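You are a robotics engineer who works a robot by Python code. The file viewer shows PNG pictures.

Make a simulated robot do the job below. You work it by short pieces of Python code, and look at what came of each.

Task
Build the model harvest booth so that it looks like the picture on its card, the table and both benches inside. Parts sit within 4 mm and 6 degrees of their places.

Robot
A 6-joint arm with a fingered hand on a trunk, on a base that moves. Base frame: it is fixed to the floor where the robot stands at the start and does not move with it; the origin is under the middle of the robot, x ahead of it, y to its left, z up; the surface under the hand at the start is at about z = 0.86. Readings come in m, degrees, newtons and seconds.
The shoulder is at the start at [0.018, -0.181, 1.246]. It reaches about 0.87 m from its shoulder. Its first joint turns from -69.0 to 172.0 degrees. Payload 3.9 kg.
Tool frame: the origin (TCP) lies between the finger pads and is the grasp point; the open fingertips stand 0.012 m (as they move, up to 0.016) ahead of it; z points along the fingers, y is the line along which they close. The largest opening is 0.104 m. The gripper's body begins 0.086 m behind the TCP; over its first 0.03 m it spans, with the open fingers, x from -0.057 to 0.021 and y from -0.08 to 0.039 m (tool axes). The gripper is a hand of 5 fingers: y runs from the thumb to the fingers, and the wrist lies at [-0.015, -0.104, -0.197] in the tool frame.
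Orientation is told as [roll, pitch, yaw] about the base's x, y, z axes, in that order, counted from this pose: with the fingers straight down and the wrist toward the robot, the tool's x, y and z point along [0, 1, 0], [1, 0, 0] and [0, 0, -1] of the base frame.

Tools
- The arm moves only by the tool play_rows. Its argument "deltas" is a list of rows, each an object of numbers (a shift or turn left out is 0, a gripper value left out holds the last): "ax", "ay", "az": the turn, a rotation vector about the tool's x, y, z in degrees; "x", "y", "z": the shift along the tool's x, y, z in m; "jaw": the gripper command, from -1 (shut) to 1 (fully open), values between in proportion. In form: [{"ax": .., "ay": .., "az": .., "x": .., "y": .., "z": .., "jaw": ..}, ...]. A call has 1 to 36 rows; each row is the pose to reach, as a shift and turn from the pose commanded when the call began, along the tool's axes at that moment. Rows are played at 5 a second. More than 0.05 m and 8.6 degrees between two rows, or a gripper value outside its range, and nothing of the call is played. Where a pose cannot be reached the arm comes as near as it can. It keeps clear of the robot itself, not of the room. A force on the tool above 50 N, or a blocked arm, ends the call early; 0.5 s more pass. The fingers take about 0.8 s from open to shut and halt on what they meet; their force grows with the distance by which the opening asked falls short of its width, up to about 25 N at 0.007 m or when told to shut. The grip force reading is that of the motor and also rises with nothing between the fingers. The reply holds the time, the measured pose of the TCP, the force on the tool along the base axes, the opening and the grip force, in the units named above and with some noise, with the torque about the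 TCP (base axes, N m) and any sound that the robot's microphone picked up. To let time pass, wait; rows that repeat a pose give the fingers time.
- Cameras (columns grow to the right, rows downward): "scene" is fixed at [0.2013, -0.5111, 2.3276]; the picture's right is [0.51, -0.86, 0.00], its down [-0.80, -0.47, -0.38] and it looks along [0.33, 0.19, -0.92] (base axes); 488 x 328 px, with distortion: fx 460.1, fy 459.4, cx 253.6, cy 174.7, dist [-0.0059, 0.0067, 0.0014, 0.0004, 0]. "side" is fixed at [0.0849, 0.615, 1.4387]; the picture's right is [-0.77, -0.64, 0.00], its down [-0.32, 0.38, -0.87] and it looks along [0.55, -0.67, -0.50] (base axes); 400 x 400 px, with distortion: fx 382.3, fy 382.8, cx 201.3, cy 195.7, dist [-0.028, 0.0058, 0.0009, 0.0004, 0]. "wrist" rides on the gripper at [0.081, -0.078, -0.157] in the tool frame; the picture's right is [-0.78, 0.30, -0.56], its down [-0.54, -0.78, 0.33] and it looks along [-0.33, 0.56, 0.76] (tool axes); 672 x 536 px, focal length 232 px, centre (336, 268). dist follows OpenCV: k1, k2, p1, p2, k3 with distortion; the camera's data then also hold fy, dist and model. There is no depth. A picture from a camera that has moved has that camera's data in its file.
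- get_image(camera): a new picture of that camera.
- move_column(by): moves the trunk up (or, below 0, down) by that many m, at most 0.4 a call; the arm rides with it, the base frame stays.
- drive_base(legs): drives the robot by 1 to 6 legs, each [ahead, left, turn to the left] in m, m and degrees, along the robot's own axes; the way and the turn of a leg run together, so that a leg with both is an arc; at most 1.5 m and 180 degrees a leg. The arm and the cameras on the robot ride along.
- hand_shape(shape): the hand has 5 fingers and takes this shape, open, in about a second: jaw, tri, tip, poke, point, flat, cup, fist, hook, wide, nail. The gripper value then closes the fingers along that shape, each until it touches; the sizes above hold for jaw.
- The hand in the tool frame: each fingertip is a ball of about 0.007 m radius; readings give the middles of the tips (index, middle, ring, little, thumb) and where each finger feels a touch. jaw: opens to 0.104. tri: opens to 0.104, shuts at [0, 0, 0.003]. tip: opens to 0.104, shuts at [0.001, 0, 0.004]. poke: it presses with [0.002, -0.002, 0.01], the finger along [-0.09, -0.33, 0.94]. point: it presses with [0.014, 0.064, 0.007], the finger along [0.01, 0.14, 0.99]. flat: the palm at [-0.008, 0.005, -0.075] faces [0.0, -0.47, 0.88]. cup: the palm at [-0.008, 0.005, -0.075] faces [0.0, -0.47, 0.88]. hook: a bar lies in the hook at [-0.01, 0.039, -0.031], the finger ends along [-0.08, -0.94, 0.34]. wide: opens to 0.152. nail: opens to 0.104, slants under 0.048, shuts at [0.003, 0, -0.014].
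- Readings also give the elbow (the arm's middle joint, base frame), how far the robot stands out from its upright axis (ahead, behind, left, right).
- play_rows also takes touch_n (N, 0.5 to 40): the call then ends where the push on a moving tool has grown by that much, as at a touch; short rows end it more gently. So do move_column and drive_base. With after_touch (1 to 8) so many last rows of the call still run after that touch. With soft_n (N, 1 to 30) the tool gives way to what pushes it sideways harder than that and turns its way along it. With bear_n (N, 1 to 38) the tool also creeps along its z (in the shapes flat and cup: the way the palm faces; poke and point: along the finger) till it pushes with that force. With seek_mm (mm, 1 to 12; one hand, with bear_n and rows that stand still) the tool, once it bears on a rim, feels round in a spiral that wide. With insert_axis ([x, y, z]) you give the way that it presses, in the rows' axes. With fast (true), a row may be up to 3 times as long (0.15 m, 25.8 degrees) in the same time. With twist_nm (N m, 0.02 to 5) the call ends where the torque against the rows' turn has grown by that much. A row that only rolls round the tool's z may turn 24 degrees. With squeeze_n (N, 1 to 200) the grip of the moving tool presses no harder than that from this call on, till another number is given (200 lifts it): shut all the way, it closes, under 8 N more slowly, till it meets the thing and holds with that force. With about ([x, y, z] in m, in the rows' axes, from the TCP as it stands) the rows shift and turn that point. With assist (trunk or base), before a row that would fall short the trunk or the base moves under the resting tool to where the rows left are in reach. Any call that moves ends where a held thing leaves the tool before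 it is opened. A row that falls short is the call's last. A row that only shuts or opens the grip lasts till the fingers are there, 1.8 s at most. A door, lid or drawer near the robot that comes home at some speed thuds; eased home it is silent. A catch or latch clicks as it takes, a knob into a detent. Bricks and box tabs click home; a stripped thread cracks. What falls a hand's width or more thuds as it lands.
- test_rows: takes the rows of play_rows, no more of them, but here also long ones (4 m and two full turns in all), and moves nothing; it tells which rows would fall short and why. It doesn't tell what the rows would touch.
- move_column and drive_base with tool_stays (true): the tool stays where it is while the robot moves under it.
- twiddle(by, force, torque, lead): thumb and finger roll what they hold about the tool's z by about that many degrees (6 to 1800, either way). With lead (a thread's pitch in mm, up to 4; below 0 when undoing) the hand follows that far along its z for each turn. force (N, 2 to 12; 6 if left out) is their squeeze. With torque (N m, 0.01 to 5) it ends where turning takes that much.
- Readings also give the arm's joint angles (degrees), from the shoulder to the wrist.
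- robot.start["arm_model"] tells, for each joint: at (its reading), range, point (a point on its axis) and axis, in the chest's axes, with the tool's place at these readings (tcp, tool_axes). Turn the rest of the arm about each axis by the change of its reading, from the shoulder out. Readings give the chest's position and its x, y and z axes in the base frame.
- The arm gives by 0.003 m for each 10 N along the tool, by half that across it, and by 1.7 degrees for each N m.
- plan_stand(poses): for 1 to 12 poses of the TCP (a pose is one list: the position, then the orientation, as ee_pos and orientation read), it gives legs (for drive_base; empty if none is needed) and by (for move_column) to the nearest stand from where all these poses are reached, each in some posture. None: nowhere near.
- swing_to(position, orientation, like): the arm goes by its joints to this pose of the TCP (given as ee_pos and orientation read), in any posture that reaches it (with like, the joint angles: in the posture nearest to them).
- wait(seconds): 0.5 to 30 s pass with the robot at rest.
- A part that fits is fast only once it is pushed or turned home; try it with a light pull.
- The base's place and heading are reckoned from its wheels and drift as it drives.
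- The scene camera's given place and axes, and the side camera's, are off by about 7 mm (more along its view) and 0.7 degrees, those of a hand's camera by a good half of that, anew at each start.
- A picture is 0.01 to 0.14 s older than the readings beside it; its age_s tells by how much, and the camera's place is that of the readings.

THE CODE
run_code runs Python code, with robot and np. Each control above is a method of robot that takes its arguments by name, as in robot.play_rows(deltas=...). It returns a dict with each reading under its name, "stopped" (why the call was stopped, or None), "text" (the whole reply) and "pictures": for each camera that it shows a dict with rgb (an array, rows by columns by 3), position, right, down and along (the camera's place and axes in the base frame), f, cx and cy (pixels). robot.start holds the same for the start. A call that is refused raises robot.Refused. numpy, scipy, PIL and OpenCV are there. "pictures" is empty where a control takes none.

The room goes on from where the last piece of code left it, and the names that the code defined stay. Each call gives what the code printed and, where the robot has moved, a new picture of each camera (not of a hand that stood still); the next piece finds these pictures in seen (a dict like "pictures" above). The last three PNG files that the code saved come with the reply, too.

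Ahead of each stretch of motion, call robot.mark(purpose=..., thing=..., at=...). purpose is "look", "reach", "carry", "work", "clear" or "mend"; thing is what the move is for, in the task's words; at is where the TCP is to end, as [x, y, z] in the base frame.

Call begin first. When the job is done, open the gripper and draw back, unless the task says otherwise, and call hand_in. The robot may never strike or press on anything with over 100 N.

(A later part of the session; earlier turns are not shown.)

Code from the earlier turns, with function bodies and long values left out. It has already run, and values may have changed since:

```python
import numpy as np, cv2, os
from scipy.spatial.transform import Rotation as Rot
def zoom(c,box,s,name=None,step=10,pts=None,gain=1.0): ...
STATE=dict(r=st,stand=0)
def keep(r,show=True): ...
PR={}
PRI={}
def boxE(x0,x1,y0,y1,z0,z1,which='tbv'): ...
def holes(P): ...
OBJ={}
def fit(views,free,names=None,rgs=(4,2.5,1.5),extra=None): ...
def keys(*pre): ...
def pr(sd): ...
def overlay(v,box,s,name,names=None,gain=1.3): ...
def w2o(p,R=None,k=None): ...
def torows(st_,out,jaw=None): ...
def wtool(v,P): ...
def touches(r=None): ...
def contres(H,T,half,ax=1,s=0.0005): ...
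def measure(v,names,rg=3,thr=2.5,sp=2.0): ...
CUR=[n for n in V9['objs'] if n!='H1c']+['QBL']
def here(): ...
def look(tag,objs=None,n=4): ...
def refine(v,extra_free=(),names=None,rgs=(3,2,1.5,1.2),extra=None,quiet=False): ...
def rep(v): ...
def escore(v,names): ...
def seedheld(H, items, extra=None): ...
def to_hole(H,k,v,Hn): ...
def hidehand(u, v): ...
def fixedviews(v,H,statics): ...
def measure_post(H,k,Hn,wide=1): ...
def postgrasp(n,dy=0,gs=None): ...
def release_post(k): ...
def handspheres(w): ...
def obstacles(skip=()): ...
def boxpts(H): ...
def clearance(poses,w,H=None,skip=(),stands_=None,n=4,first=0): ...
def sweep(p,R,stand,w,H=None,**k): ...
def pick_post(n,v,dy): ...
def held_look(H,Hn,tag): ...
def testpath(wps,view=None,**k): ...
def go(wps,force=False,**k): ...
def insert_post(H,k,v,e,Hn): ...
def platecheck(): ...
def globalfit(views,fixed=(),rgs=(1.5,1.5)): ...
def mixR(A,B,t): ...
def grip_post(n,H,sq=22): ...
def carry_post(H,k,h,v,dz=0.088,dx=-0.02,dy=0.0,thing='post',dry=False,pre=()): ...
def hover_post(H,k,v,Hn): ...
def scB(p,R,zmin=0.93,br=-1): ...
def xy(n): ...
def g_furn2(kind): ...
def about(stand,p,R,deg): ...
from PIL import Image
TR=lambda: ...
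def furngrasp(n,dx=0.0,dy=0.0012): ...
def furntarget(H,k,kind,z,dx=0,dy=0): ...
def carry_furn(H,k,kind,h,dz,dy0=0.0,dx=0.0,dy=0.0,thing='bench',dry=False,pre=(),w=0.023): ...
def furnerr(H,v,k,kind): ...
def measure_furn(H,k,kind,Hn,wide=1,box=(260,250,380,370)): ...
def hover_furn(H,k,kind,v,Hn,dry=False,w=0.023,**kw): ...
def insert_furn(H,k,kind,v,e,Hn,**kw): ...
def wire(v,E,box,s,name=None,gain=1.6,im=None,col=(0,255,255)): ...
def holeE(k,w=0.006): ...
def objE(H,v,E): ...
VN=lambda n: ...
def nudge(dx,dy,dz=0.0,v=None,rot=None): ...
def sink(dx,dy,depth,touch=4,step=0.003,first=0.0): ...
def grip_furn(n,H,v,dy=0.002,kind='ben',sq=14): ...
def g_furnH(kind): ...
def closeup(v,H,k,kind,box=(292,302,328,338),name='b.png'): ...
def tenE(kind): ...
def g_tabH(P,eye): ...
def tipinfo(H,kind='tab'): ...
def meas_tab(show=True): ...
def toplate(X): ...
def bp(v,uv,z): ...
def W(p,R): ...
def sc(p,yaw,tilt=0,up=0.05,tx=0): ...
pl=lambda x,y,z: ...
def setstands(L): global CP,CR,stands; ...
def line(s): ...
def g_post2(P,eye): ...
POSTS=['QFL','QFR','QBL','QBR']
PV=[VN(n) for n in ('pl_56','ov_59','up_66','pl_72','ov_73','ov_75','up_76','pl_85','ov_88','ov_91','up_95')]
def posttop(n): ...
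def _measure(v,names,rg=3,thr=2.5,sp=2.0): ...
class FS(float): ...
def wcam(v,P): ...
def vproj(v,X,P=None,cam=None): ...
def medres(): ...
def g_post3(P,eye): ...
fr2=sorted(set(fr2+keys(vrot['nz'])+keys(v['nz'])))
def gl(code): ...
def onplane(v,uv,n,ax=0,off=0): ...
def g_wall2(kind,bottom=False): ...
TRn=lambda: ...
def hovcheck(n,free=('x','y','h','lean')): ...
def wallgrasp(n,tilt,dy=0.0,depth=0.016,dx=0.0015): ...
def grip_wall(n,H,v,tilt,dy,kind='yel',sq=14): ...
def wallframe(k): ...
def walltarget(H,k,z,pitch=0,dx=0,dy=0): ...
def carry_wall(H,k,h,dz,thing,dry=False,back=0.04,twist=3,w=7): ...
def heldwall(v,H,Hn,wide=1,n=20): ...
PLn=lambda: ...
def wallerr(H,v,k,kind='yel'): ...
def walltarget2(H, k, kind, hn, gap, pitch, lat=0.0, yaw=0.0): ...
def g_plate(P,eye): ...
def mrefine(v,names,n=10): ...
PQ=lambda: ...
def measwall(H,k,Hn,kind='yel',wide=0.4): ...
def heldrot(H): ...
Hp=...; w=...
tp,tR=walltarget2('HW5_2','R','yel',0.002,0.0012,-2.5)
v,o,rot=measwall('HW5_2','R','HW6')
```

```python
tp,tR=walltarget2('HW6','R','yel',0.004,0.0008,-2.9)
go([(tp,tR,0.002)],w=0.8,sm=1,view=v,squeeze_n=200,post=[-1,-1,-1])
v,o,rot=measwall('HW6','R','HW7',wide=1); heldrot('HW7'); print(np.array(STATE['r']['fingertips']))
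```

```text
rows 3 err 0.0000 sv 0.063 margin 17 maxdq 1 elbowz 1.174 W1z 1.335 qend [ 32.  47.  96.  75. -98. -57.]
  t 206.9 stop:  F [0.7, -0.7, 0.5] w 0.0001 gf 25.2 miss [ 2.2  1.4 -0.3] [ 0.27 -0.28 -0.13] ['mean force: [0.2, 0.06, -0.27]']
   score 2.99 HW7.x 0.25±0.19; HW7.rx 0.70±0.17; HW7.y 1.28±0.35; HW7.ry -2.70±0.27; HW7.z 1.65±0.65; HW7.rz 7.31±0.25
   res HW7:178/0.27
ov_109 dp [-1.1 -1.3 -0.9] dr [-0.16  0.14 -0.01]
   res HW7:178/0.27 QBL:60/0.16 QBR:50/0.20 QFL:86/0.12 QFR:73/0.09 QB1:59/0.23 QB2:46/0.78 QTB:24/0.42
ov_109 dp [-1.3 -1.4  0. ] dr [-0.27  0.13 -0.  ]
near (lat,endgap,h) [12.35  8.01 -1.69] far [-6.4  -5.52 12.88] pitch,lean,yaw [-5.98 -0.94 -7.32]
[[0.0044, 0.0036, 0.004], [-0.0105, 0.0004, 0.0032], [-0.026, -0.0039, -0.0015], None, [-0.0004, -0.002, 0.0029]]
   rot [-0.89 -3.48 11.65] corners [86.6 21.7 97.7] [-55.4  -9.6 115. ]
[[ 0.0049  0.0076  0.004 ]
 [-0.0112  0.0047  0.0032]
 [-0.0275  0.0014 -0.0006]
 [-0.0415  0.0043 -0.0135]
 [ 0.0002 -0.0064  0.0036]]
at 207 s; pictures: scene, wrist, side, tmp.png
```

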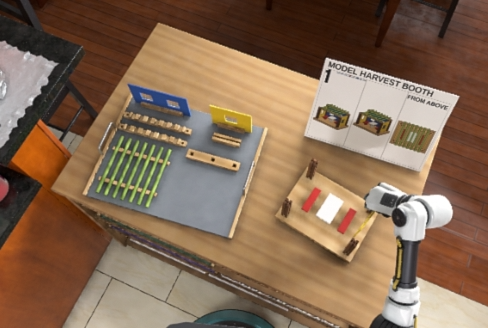

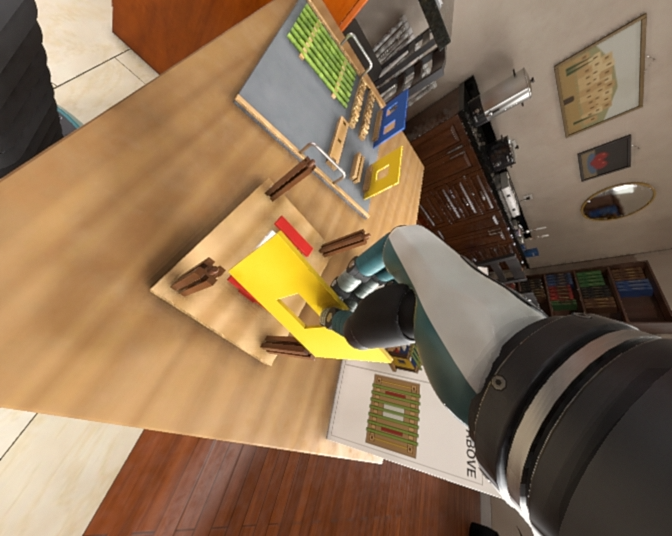

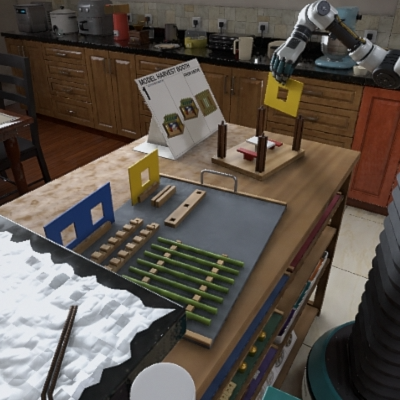

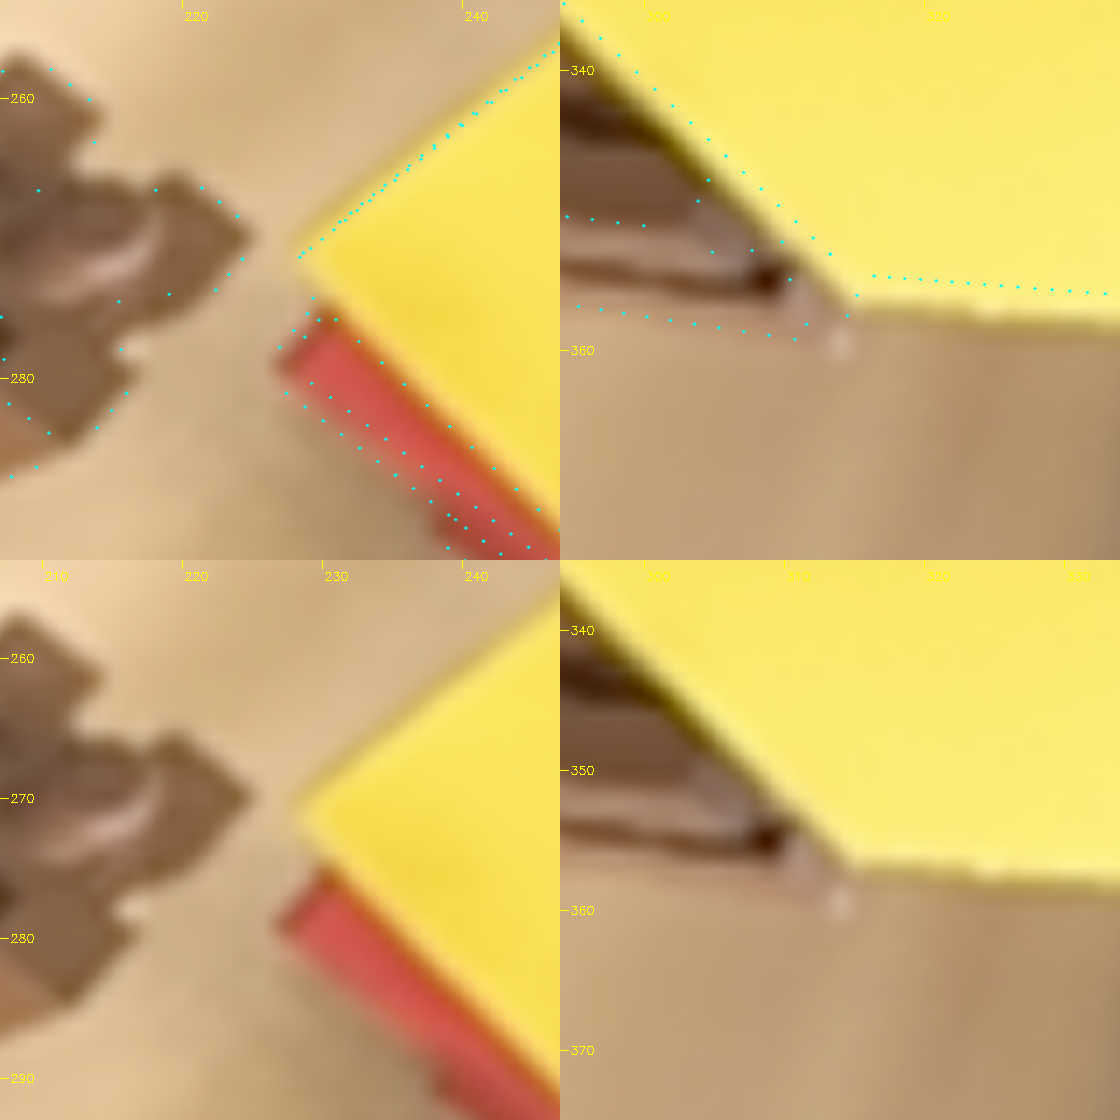

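```python
heldwall(v,'HW7','HW8',wide=1,n=30); heldrot('HW8'); wallerr('HW8',v,'R'); overlay(v,(190,220,400,390),5.3,'a.png',names=['HW8'],gain=1.0)
w=look('w',CUR+['HW8'],n=1); mrefine(w,PQ(),n=1); heldwall(w,'HW8','HW8b',wide=0.4,n=6); heldrot('HW8b')
```

```text
score 4.30 HW8.x -0.43±0.18; HW8.rx 0.59±0.12; HW8.y -0.86±0.25; HW8.ry 0.51±0.17; HW8.z -2.82±0.43; HW8.rz 0.97±0.11
   res QBL:60/0.15 QBR:50/0.32 QFL:86/0.15 QFR:70/0.10 QB1:59/0.25 QB2:46/0.66 QTB:24/0.42 plate:254/0.11 HW8:253/0.17
   rot [-0.22 -3.04 12.61] corners [86.6 21.4 94.3] [-54.7 -12.5 112.5]
near (lat,endgap,h) [12.15  7.3   1.63] far [-9.25 -4.53 15.25] pitch,lean,yaw [-5.58 -0.46 -8.39]
w_110 dp [-1.3 -1.4 -0.9] dr [-0.11  0.07 -0.01]
   res QBL:58/0.15 QBR:50/0.18 QFL:86/0.13 QFR:73/0.12 QB1:47/0.09 QB2:48/0.76 QTB:25/0.47
   score 4.33 HW8b.x 0.04±0.18; HW8b.rx -0.03±0.11; HW8b.y -0.11±0.24; HW8b.ry -0.00±0.17; HW8b.z -0.20±0.43; HW8b.rz -0.02±0.11
   res QBL:58/0.15 QBR:50/0.18 QFL:86/0.13 QFR:73/0.12 QB1:47/0.09 QB2:48/0.76 QTB:25/0.47 HW8b:252/0.17
   rot [-0.26 -3.04 12.59] corners [86.7 21.3 94.1] [-54.6 -12.5 112.3]
at 207 s; pictures: a.png
```

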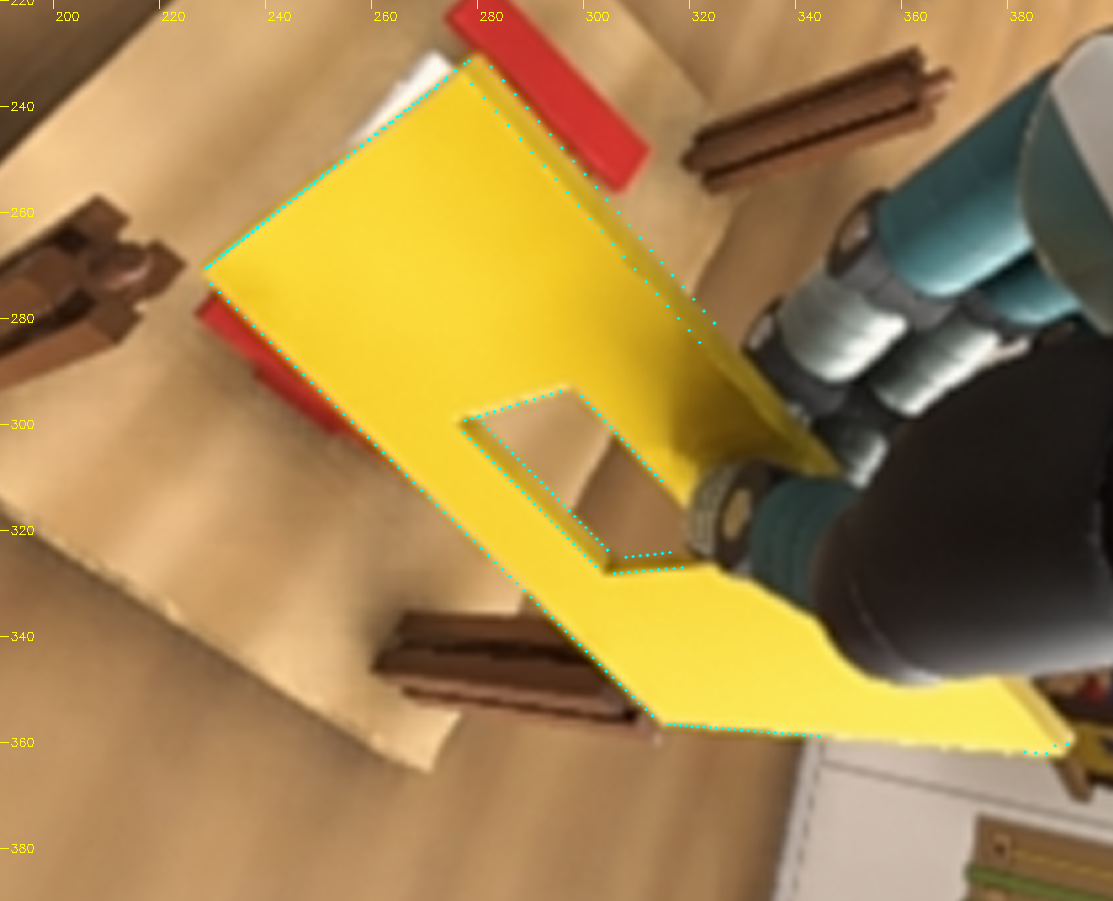

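```python
tp,tR=walltarget2('HW8','R','yel',0.0035,0.0010,-3.5)
p0,R0=w2o(*wtool(v,PR))
go([((p0+tp)/2+[0,0,0.002],mixR(R0,tR,0.5),0.003),(tp,tR,0.003)],w=2.5,sm=1,view=v)
v,o,rot=measwall('HW8','R','HW9',wide=1); heldrot('HW9'); print(np.array(STATE['r']['fingertips']))
```

```text
rows 5 err 0.0001 sv 0.063 margin 9 maxdq 2 elbowz 1.174 W1z 1.337 qend [  37.   45.   90.   76. -106.  -65.]
  t 209.1 stop:  F [0.3, -0.1, -0.2] w 0.0001 gf 25.4 miss [-0.5  2.6  0.1] [ 0.06 -0.08  0.23] []
   score 4.45 HW9.x 0.09±0.17; HW9.rx 0.15±0.13; HW9.y 0.35±0.30; HW9.ry 0.58±0.19; HW9.z 0.73±0.50; HW9.rz -1.50±0.11
   res HW9:248/0.19
ov_111 dp [-0.3 -1.7 -1.5] dr [-0.03  0.16  0.11]
   res HW9:248/0.19 QBL:9/0.07 QBR:64/0.16 QFL:82/0.08 QFR:66/0.15 QB1:58/0.17 QB2:17/0.41 QTB:2/0.36
ov_111 dp [-0.5 -2.1 -0.5] dr [-0.14  0.18  0.06]
near (lat,endgap,h) [-2.58 -1.16  3.19] far [ 1.87  1.91 10.  ] pitch,lean,yaw [-2.86  0.58  1.73]
[[0.0053, 0.0041, 0.0036], [-0.0103, 0.0004, 0.0032], [-0.0257, -0.0029, -0.001], None, [0.0001, -0.0015, 0.0027]]
   rot [-0.05 -2.47 11.11] corners [88.2 19.2 94.2] [-53.8 -11.1 113.8]
[[ 0.0068  0.0069  0.0046]
 [-0.0112  0.0047  0.0032]
 [-0.0271  0.0015 -0.002 ]
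 [-0.0415  0.0043 -0.0135]
 [ 0.0002 -0.0064  0.0036]]
at 209 s; pictures: scene, wrist, side, tmp.png
```

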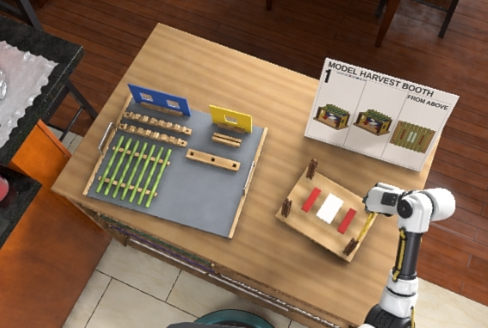

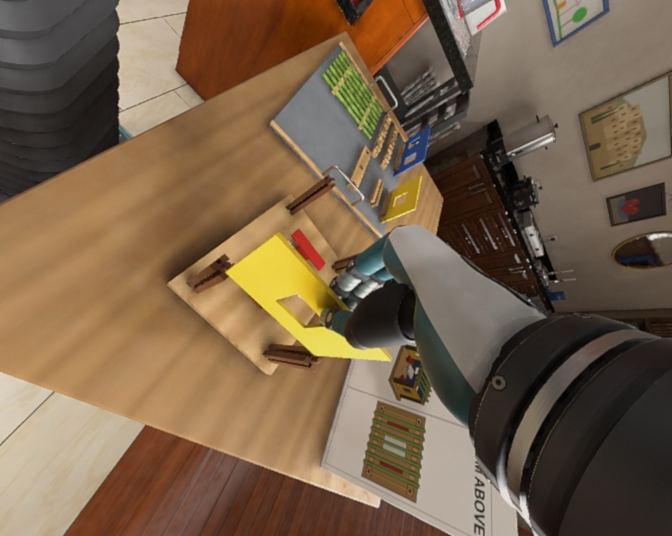

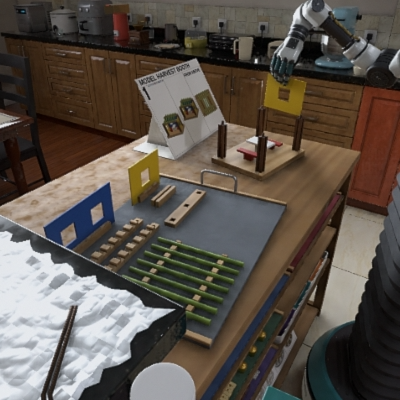

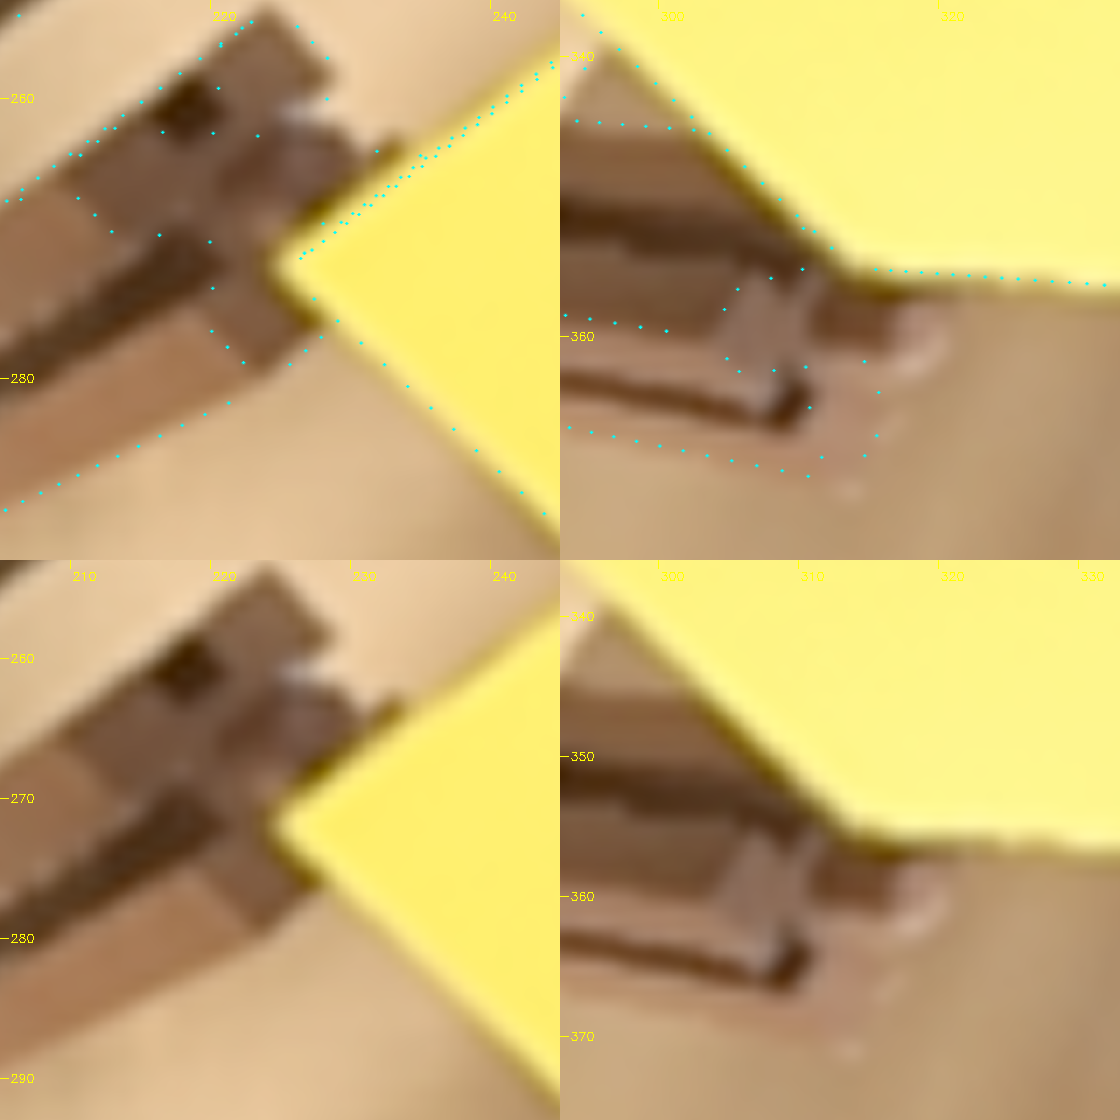

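```python
a_=walltarget2('HW9','R','yel',0.002,0.0014,-3.0,lat=0.0003,yaw=-0.2); b_=walltarget2('HW9','R','yel',-0.0035,0.0014,-3.0,lat=0.0003,yaw=-0.2)
def rows_to(poses,v):
    return torows(w2o(*wtool(v,PR)),[(p,R,0) for p,R in poses])
def play(poses,v,**k):
    r=keep(robot.play_rows(deltas=rows_to(poses,v),**k),False); STATE['pred']=None; print('  t',r['clock'],(r['stopped'] or '')[:40],'F',r['ft_force'],'T',r['torque']); return r
play([a_,a_,((a_[0]+b_[0])/2,a_[1]),b_],v,touch_n=3)
v,o,rot=measwall('HW9','R','HWa',wide=0.6); heldrot('HWa')
```

```text
t 210.5  F [0.3, 0.1, -0.5] T [0.01, -0.02, -0.02]
   score 4.40 HWa.x -0.22±0.19; HWa.rx -0.34±0.13; HWa.y -0.11±0.30; HWa.ry 1.04±0.19; HWa.z -0.16±0.51; HWa.rz -0.85±0.11
   res HWa:250/0.21
ov_112 dp [-1.4 -0.9  0.5] dr [-0.2   0.07 -0.02]
   res HWa:250/0.21 QBL:18/0.19 QBR:63/0.18 QFL:84/0.10 QFR:69/0.09 QB1:61/0.30 QB2:8/0.95 QTB:11/0.44
ov_112 dp [-1.7 -1.4  1.6] dr [-0.26  0.03 -0.01]
near (lat,endgap,h) [-1.82 -0.54 -1.96] far [-0.07  1.14  2.49] pitch,lean,yaw [-1.93 -0.05  0.69]
[[0.0061, 0.0028, 0.0038], [-0.0103, 0.0001, 0.0035], [-0.0257, -0.0035, -0.0005], None, [-0.0007, -0.0017, 0.0026]]
   rot [-0.31 -1.4  10.26] corners [89.8 18.2 92.2] [-52.2  -9.8 114.6]
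at 211 s; pictures: scene, wrist, side, tmp.png
```

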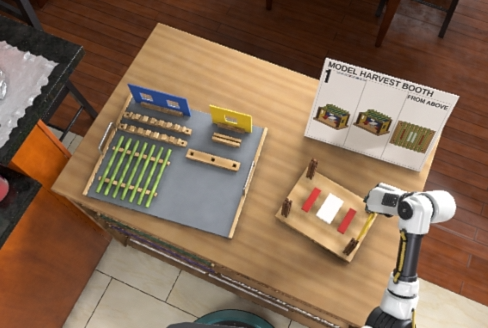

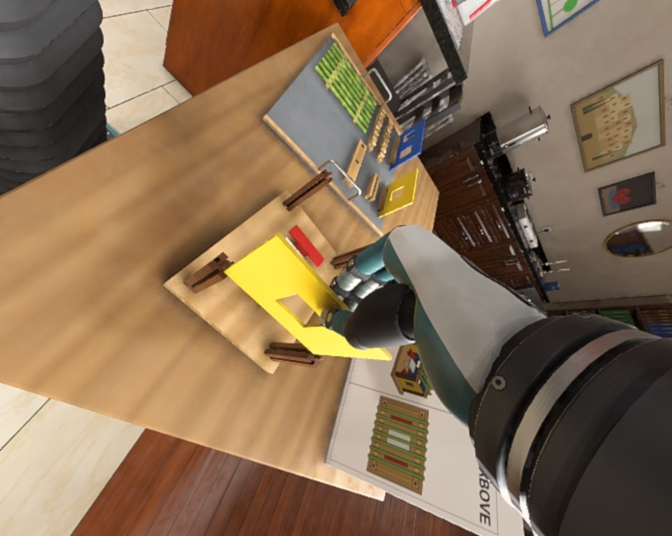

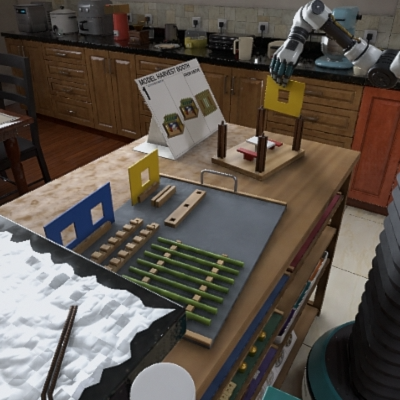

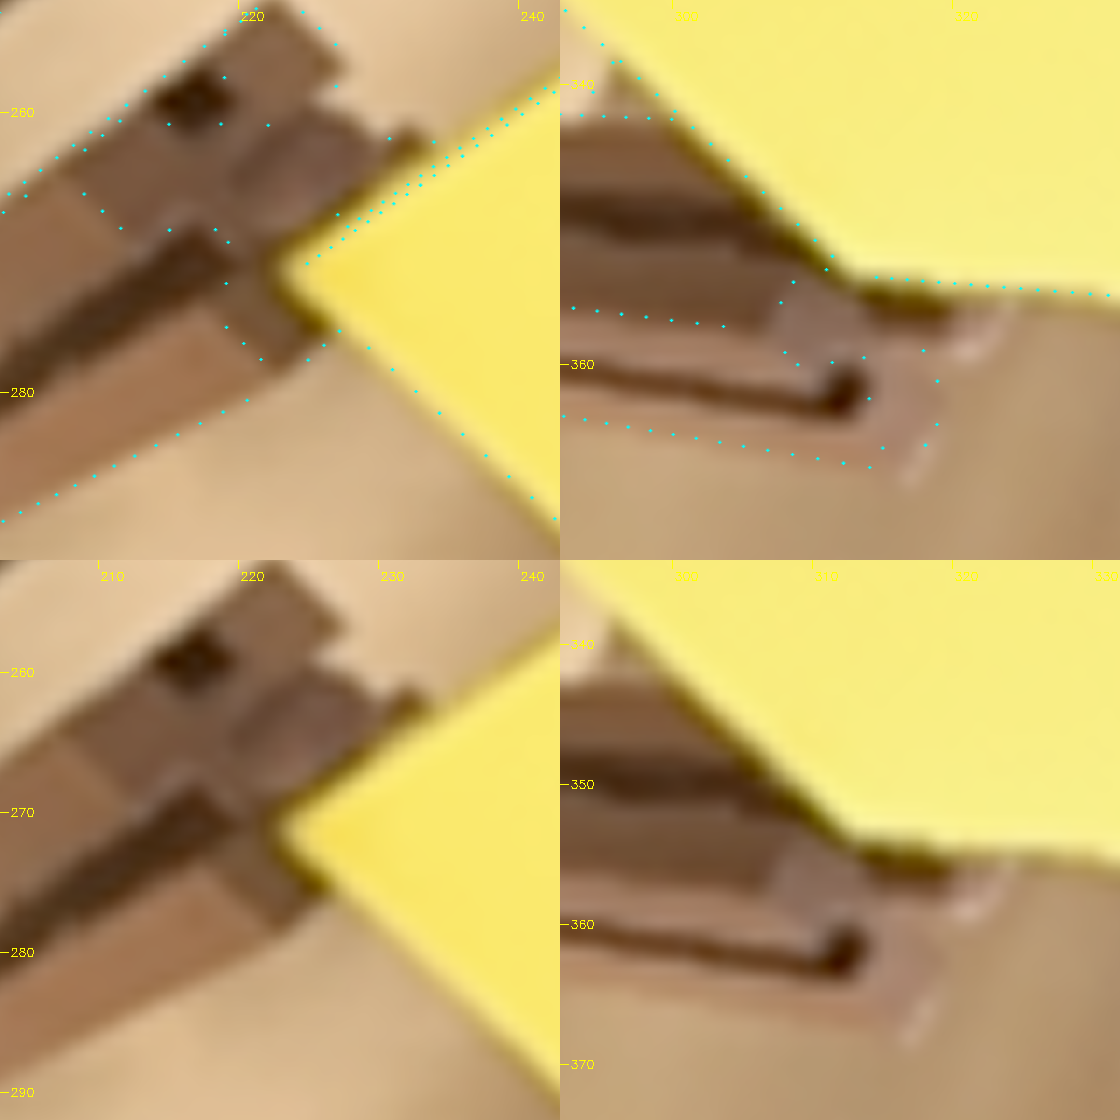

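```python
def postE(n):
    p,R=OBJ[n]['pose'](PR); E,_=g_post2(PR,np.array([1.,0.5,0.3])); L=PR['post.L']
    return [(p+R@np.array(a),p+R@np.array(b)) for a,b in E if abs(a[2]-L)<1e-6 and abs(b[2]-L)<1e-6]
def wallclose(v,H,k,kind='yel',name='tmp.png',s=20,hw=14):
    l,t=PR[kind+'.L']/2,PR['wall.T']/2; E=boxE(-t,t,-l,l,0,0.02,'bv'); ims=[]; p,R=OBJ[H]['pose'](PR,v)
    for e_,n in zip((1,-1),{'R':('QFR','QBR'),'L':('QFL','QBL'),'B':('QBL','QBR')}[k]):
        a,B=OBJ[n]['pose'](PR); cc=vproj(v,(a+B@[0,0,PR['post.L']]-e_*R[:,1]*0.004)[None])[0].round().astype(int); bx=(cc[0]-hw,cc[1]-hw,cc[0]+hw,cc[1]+hw)
        im=wire(v,postE(n),bx,s,gain=1.8); im=wire(v,objE(H,v,E),bx,s,im=im,col=(255,0,0)); ims.append(np.vstack([im,zoom(v,bx,s,gain=1.8)]))
    Image.fromarray(np.hstack(ims)).save(name)
wallclose(v,'HWa','R',name='a.png'); wallclose(VN('ov_108'),'HW6','R',name='b.png')
```

```text
at 211 s; pictures: a.png, b.png
```

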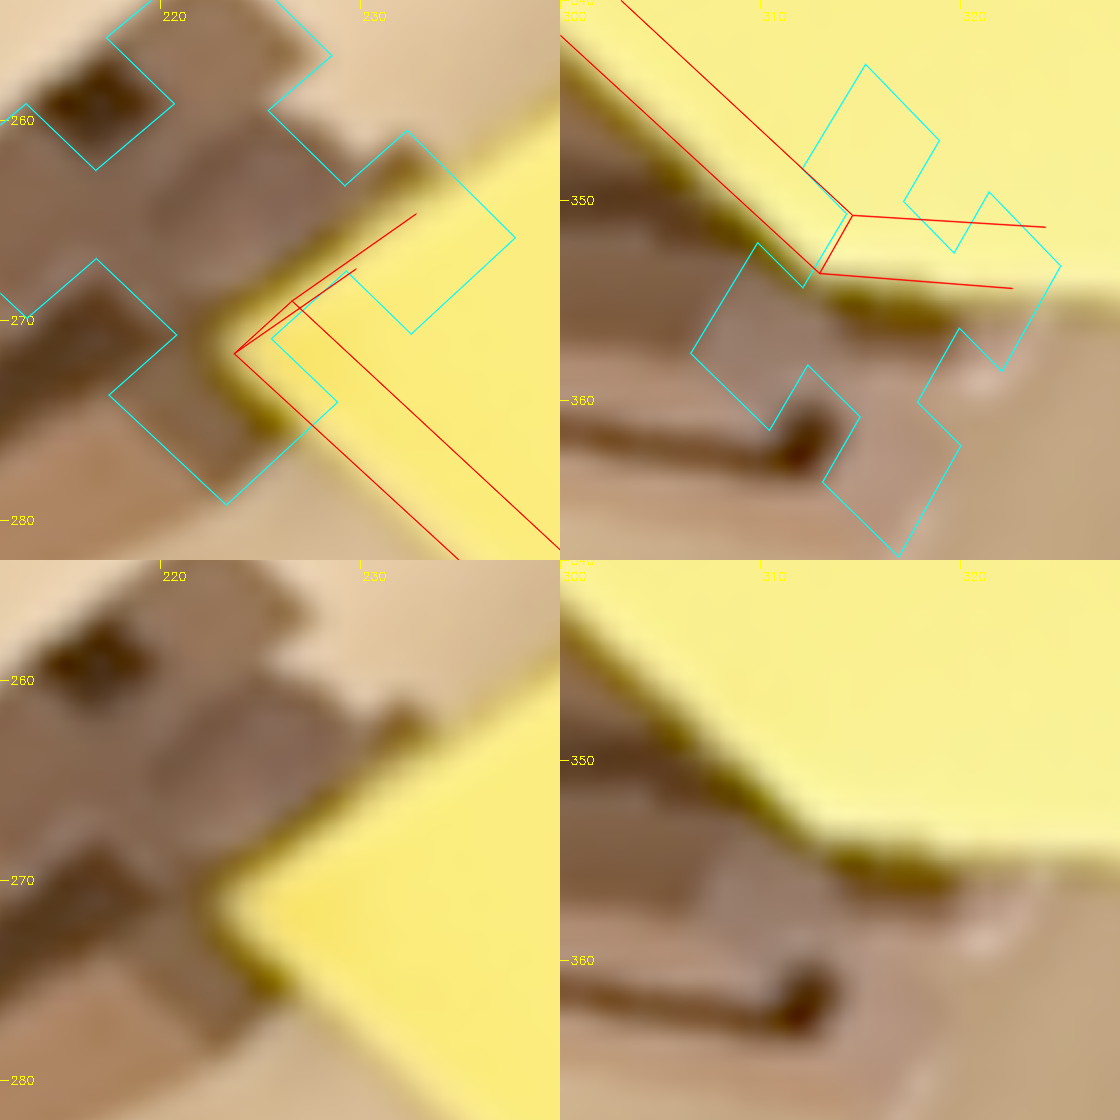

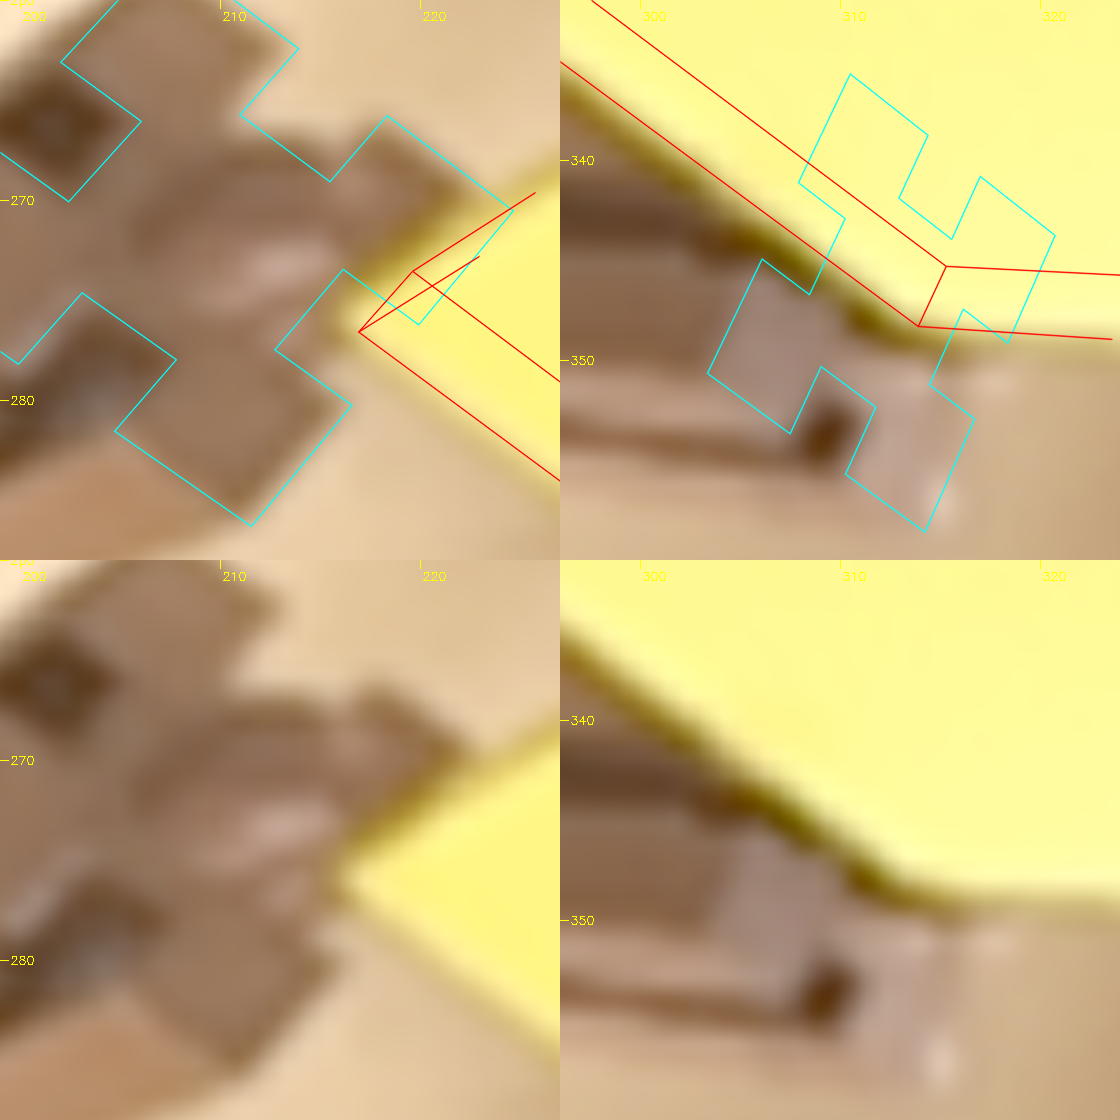

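```python
bak=dict(PR)
def g_plate2(P,eye):
    a,b,t,h=P['plate.Lx']/2,P['plate.Ly']/2,P['plate.t'],P['plate.hw']/2
    E=boxE(-a,a,-b,b,-t,0,'tvb')
    for k,(x,y) in holes(P).items():
        if k[0]=='M': E+=boxE(x-h,x+h,y-h,y+h,0,0,'t')
    return E,[(-a,a,-b,b,-t,0)]
OBJ['plate']['g']=g_plate2
PV2=PV+[VN(n) for n in ('pl_102','ov_103','ov_108','ov_109','ov_111')]
VN('ov_109')['objs']=[m for m in VN('ov_109')['objs'] if m[0]!='H']+['HW8']
for n in POSTS:
    PR[n+'.z']=0; PRI[n+'.z']=(0,0.00005); PR[n+'.x']=0; PR[n+'.y']=0
fr3=sorted(set(fr2+sum([keys(x['nz']) for x in PV2],[])+['plate.t']))
for x in PV2: fit([x],keys(x['nz']),names=POSTS+['QB1','QB2','QTB'],rgs=(2.5,1.5))
sd=fit(PV2,fr3,names=POSTS+['QB1','QB2','QTB'],rgs=(2,1.5,1.2))
for n in POSTS: print(n,((posttop(n)-[*holes(PR)[n[1:]],0])*1e3).round(2))
pr({k:s_ for k,s_ in sd.items() if k[:2]!='v_'})
for x in PV2: measure(x,['plate'],1.5); print(x['name'],[round(PR[x['nz']+'.r'+a],2) for a in 'xyz'],end=''); rep(x)
overlay(VN('ov_73'),(130,150,520,480),3,'b.png',gain=1.5); overlay(VN('up_76'),(110,200,440,530),3.3,'a.png')
```

```text
QFL [ -0.02   0.14 119.91]
QFR [  0.24  -0.05 119.96]
QBL [  0.22   0.17 119.94]
QBR [ -0.02   0.19 119.94]
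QB1.rx 0.31±0.27; QB1.ry 0.14±0.18; QB1.rz 0.22±0.13; QB1.x -0.31±0.21; QB1.y 0.04±0.27; QB1.z -0.23±0.14; QB2.rx 0.85±0.29; QB2.ry -0.36±0.22; QB2.rz 0.69±0.09; QB2.x -0.37±0.21; QB2.y -0.19±0.26; QB2.z 0.01±0.17; QBL.rx -0.09±0.13; QBL.ry 0.02±0.09; QBL.rz -0.01±0.26; QBL.x 0.17±0.26; QBL.y -0.02±0.26; QBL.z 0.00±0.05; QBR.rx 0.03±0.05; QBR.ry 0.03±0.07; QBR.rz -0.52±0.11; QBR.x -0.09±0.26; QBR.y 0.24±0.24; QBR.z 0.00±0.05; QFL.rx 0.20±0.09; QFL.ry 0.09±0.06; QFL.rz -0.10±0.20; QFL.x -0.22±0.26; QFL.y 0.56±0.26; QFL.z -0.02±0.05; QFR.rx 0.03±0.05; QFR.ry 0.08±0.05; QFR.rz 0.38±0.09; QFR.x 0.07±0.25; QFR.y 0.02±0.23; QFR.z 0.03±0.05; QTB.rx -0.15±0.25; QTB.ry 0.03±0.22; QTB.rz -0.92±0.13; QTB.x 0.48±0.20; QTB.y -0.14±0.19; QTB.z -0.18±0.17; ben.L 88.55±0.15; ben.W 23.41±0.06; plate.Lx 212.00±5.00; plate.Ly 282.00±5.00; plate.hw 12.00±0.10; plate.hx 160.03±0.18; plate.hy 230.04±0.18; plate.m 66.02±0.19; plate.t 16.00±3.00; post.L 119.94±0.13; post.c 12.08±0.04; post.gt 5.47±0.03; post.pw 8.10±0.04; post.w 21.52±0.03; wrist.f -2.90±0.73; wrist.rx -0.06±0.07; wrist.ry 0.19±0.08; wrist.rz 0.02±0.10; wrist.x 1.37±0.58; wrist.y -4.18±0.33; wrist.z -3.59±0.55
pl_56 [np.float64(0.15), np.float64(-0.03), np.float64(0.07)]   res HB2:84/1.20 YN:163/0.33 YF:131/0.34 BW:139/0.36 tray:266/0.49 plate:163/0.54 TB:91/0.28 B2:78/0.44 QFL:71/0.07 QFR:65/0.08 QBR:11/0.21
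ov_59 [np.float64(-0.12), np.float64(-0.01), np.float64(0.08)]   res HB3:79/0.89 plate:157/0.65 QFL:209/0.15 QFR:7/0.06
up_66 [np.float64(0.14), np.float64(-0.03), np.float64(-0.02)]   res plate:163/0.70 QFL:72/0.12 QBL:8/0.49 QB1:134/0.19
pl_72 [np.float64(-0.02), np.float64(-0.05), np.float64(0.02)]   res TB:73/0.15 tray:273/0.33 HC2:62/1.11 plate:236/0.62 QFL:78/0.09 QFR:73/0.12 QBR:114/0.17 QB1:60/0.38
ov_73 [np.float64(0.05), np.float64(0.02), np.float64(0.05)]   res HC3:61/1.23 plate:210/0.84 QFL:176/0.18 QFR:222/0.17 QBL:92/0.08 QBR:146/0.09 QB1:67/0.29
ov_75 [np.float64(0.09), np.float64(-0.02), np.float64(0.05)]   res plate:202/0.87 QFL:190/0.20 QFR:266/0.16 QBL:120/0.09 QBR:127/0.09 QB1:77/0.28
up_76 [np.float64(0.06), np.float64(0.03), np.float64(0.1)]   res plate:201/0.81 QFL:78/0.08 QFR:91/0.15 QBL:35/0.12 QBR:146/0.11 QB1:112/0.32 QB2:152/0.22
pl_85 [np.float64(0.13), np.float64(-0.03), np.float64(-0.01)]   res tray:281/0.49 HT2:59/1.40 plate:177/0.82 QFL:75/0.07 QFR:96/0.23 QBR:139/0.20 QB1:25/0.40 QB2:139/0.15
ov_88 [np.float64(0.13), np.float64(0.0), np.float64(-0.01)]   res plate:124/0.85 QFL:130/0.05 QFR:242/0.35 QBL:23/0.25 QBR:145/0.07 QB1:50/0.16 QB2:204/0.26
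ov_91 [np.float64(0.09), np.float64(-0.03), np.float64(-0.01)]   res plate:115/0.90 QFL:144/0.06 QFR:255/0.33 QBL:41/0.09 QBR:126/0.08 QB1:66/0.12 QB2:215/0.29
up_95 [np.float64(0.11), np.float64(-0.14), np.float64(0.01)]   res plate:194/0.71 QFL:69/0.08 QFR:99/0.24 QBL:38/0.10 QBR:126/0.08 QB1:76/0.13 QB2:140/0.21 QTB:138/0.27
rot_96 [np.float64(0.15), np.float64(-0.05), np.float64(0.11)]   res plate:125/0.80 QFR:133/0.13 QBL:13/0.27 QBR:87/0.14 QB1:205/0.31 QB2:154/0.24 QTB:270/0.13
preYN_97 [np.float64(0.11), np.float64(-0.04), np.float64(0.06)]   res YN:223/0.53 YF:225/0.42 BW:304/0.61 tray:95/0.64 plate:242/0.30 QFL:115/0.10 QBL:96/0.12 QBR:104/0.28 QB1:93/0.14 QB2:34/0.16 QTB:120/0.17
pl_102 [np.float64(0.04), np.float64(-0.12), np.float64(-0.0)]   res tray:292/0.38 plate:241/0.64 HW3:255/0.55 QFL:79/0.13 QFR:64/0.17 QBL:59/0.23 QBR:58/0.18 QB1:30/0.14 QB2:62/0.60 QTB:8/0.85
ov_103 [np.float64(0.0), np.float64(-0.02), np.float64(-0.13)]   res HW4:250/0.50 plate:242/0.63 QFL:86/0.14 QFR:69/0.14 QBL:41/0.19 QBR:64/0.16 QB1:45/0.13 QB2:24/0.28
ov_108 [np.float64(-0.01), np.float64(0.05), np.float64(0.01)]   res HW6:244/0.54 plate:306/0.58 QFL:91/0.16 QFR:73/0.13 QBL:57/0.12 QBR:57/0.20 QB1:60/0.19 QB2:2/0.19 QTB:49/0.19
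ov_109 [np.float64(-0.01), np.float64(0.11), np.float64(0.0)]   res plate:304/0.59 HW8:253/0.48 QFL:89/0.13 QFR:72/0.10 QBL:60/0.15 QBR:50/0.16 QB1:37/0.14 QB2:45/0.71 QTB:24/0.47
ov_111 [np.float64(0.12), np.float64(0.12), np.float64(0.12)]   res HW9:248/0.50 plate:223/0.62 QFL:84/0.08 QFR:66/0.14 QBL:10/0.14 QBR:64/0.14 QB1:54/0.15 QB2:14/0.36 QTB:3/0.03
at 211 s; pictures: b.png, a.png
```

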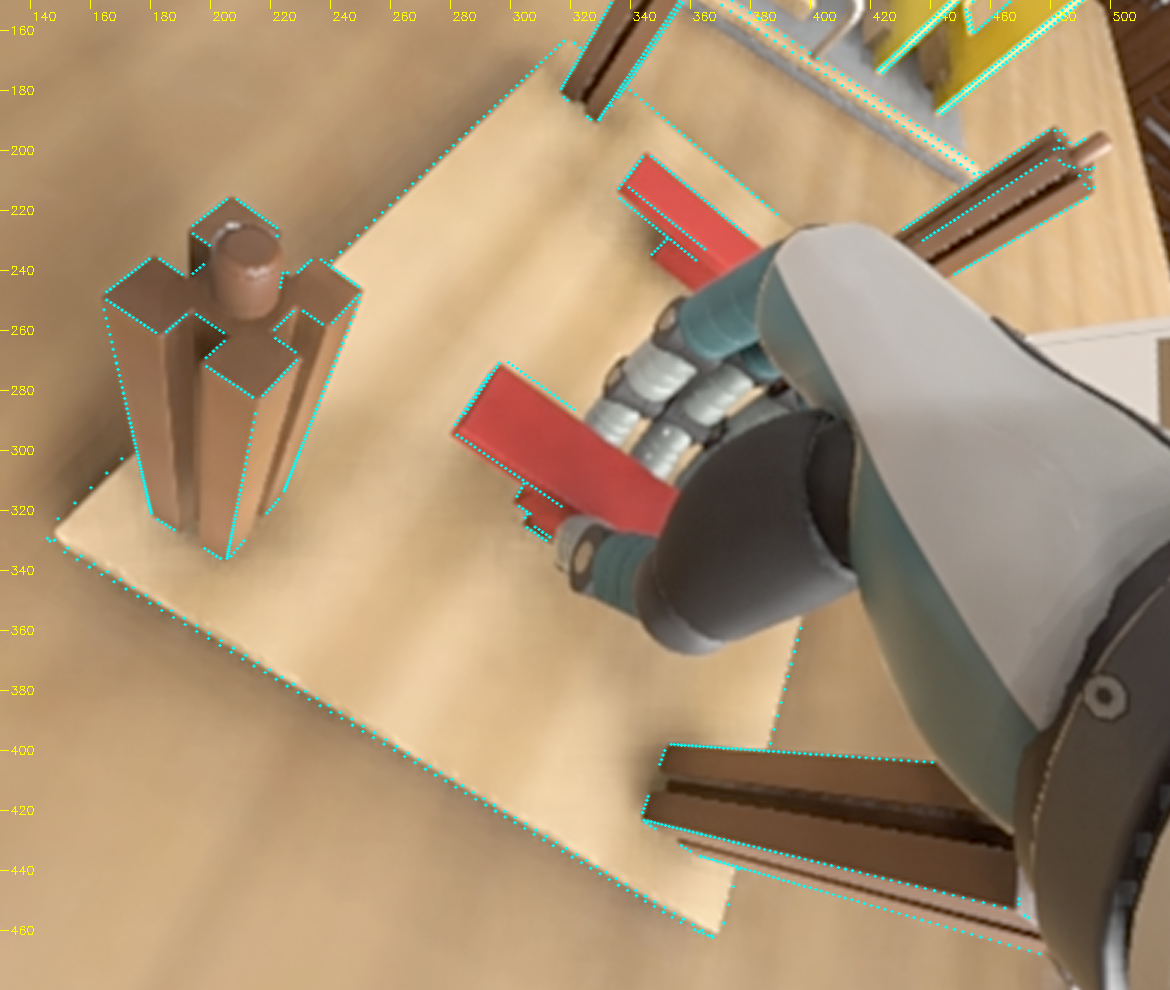

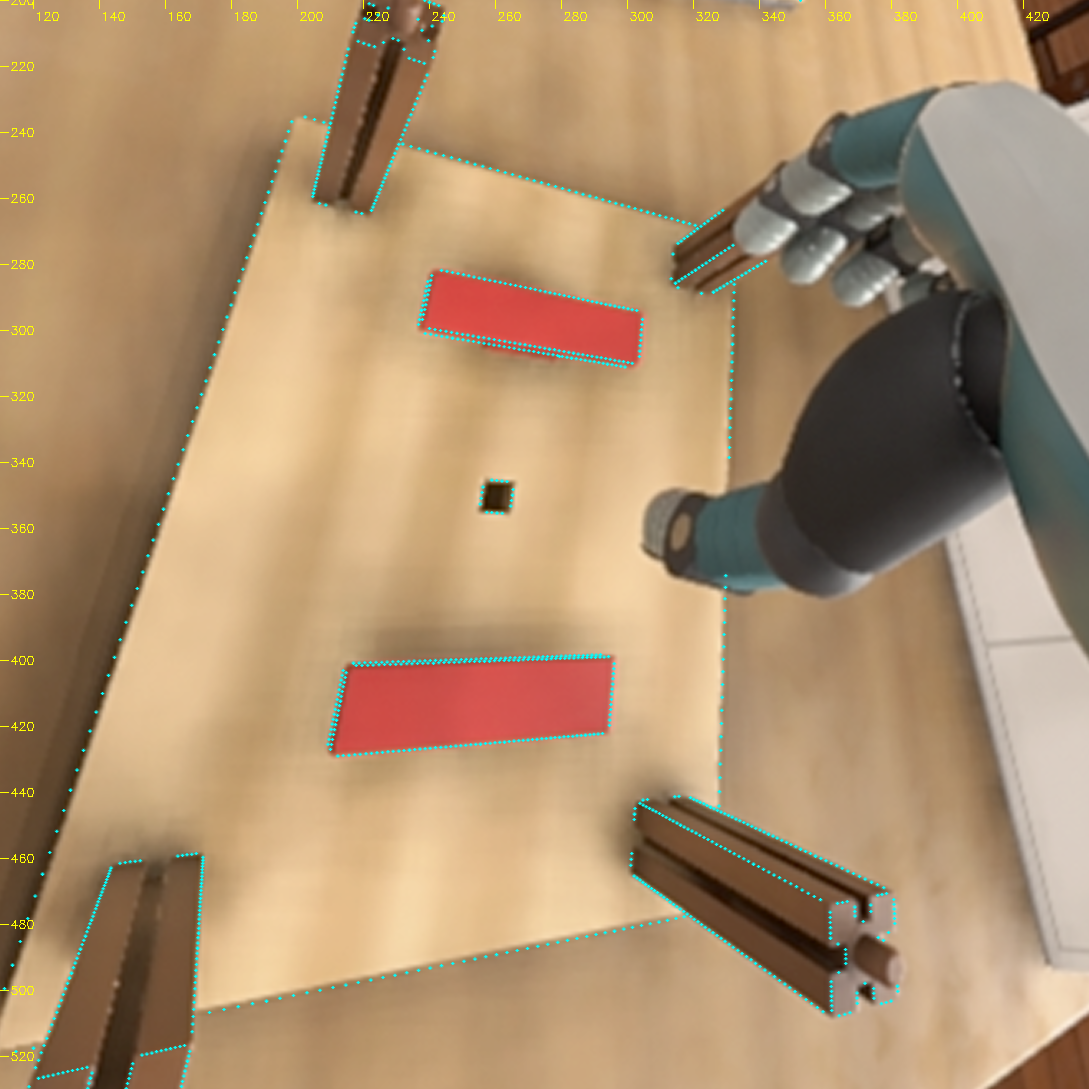

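```python
PR['plate.Lx']=0.21; PR['plate.Ly']=0.28; OBJ['plate']['g']=g_plate
sd=fit(PV2,['plate.Lx','plate.Ly','plate.t'],names=['plate'],rgs=(1.2,1.0)); pr(sd)
mrefine(v,PQ(),n=4); heldwall(v,'HWa','HWb',wide=0.3,n=6); wallerr('HWb',v,'R'); wallclose(v,'HWb','R',name='a.png')
for x_,H_ in ((VN('ov_108'),'HW6'),(VN('ov_111'),'HW9')):
    fit([x_],keys(H_),names=[H_],rgs=(2,1.2),extra=contres(H_,touches(x_['read']),0,ax=0)); wallerr(H_,x_,'R')
```

```text
plate.Lx 209.95±0.03; plate.Ly 279.65±0.03; plate.t 17.63±0.17
ov_112 dp [-1.3 -2.2  0.7] dr [-0.01  0.02 -0.01]
   res HWa:250/0.52 plate:193/0.09 QBL:18/0.21 QBR:63/0.16 QFL:88/0.12 QFR:69/0.11 QB1:59/0.19 QB2:3/0.81 QTB:1/0.72
   score 4.39 HWb.x 0.12±0.19; HWb.rx -0.07±0.12; HWb.y -0.40±0.29; HWb.ry 0.04±0.19; HWb.z 0.79±0.50; HWb.rz -0.00±0.11
   res plate:193/0.09 QBL:18/0.21 QBR:63/0.16 QFL:88/0.12 QFR:69/0.11 QB1:59/0.19 QB2:3/0.81 QTB:1/0.72 HWb:250/0.21
near (lat,endgap,h) [-1.52 -0.36 -1.98] far [0.21 1.7  2.83] pitch,lean,yaw [-1.87 -0.35  0.68]
near (lat,endgap,h) [1.83 2.66 3.18] far [-1.23 -1.18 10.82] pitch,lean,yaw [-2.99 -0.6  -1.18]
near (lat,endgap,h) [-2.25 -0.74  2.71] far [ 2.21  2.25 10.35] pitch,lean,yaw [-2.99  0.31  1.74]
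at 211 s; pictures: a.png
```

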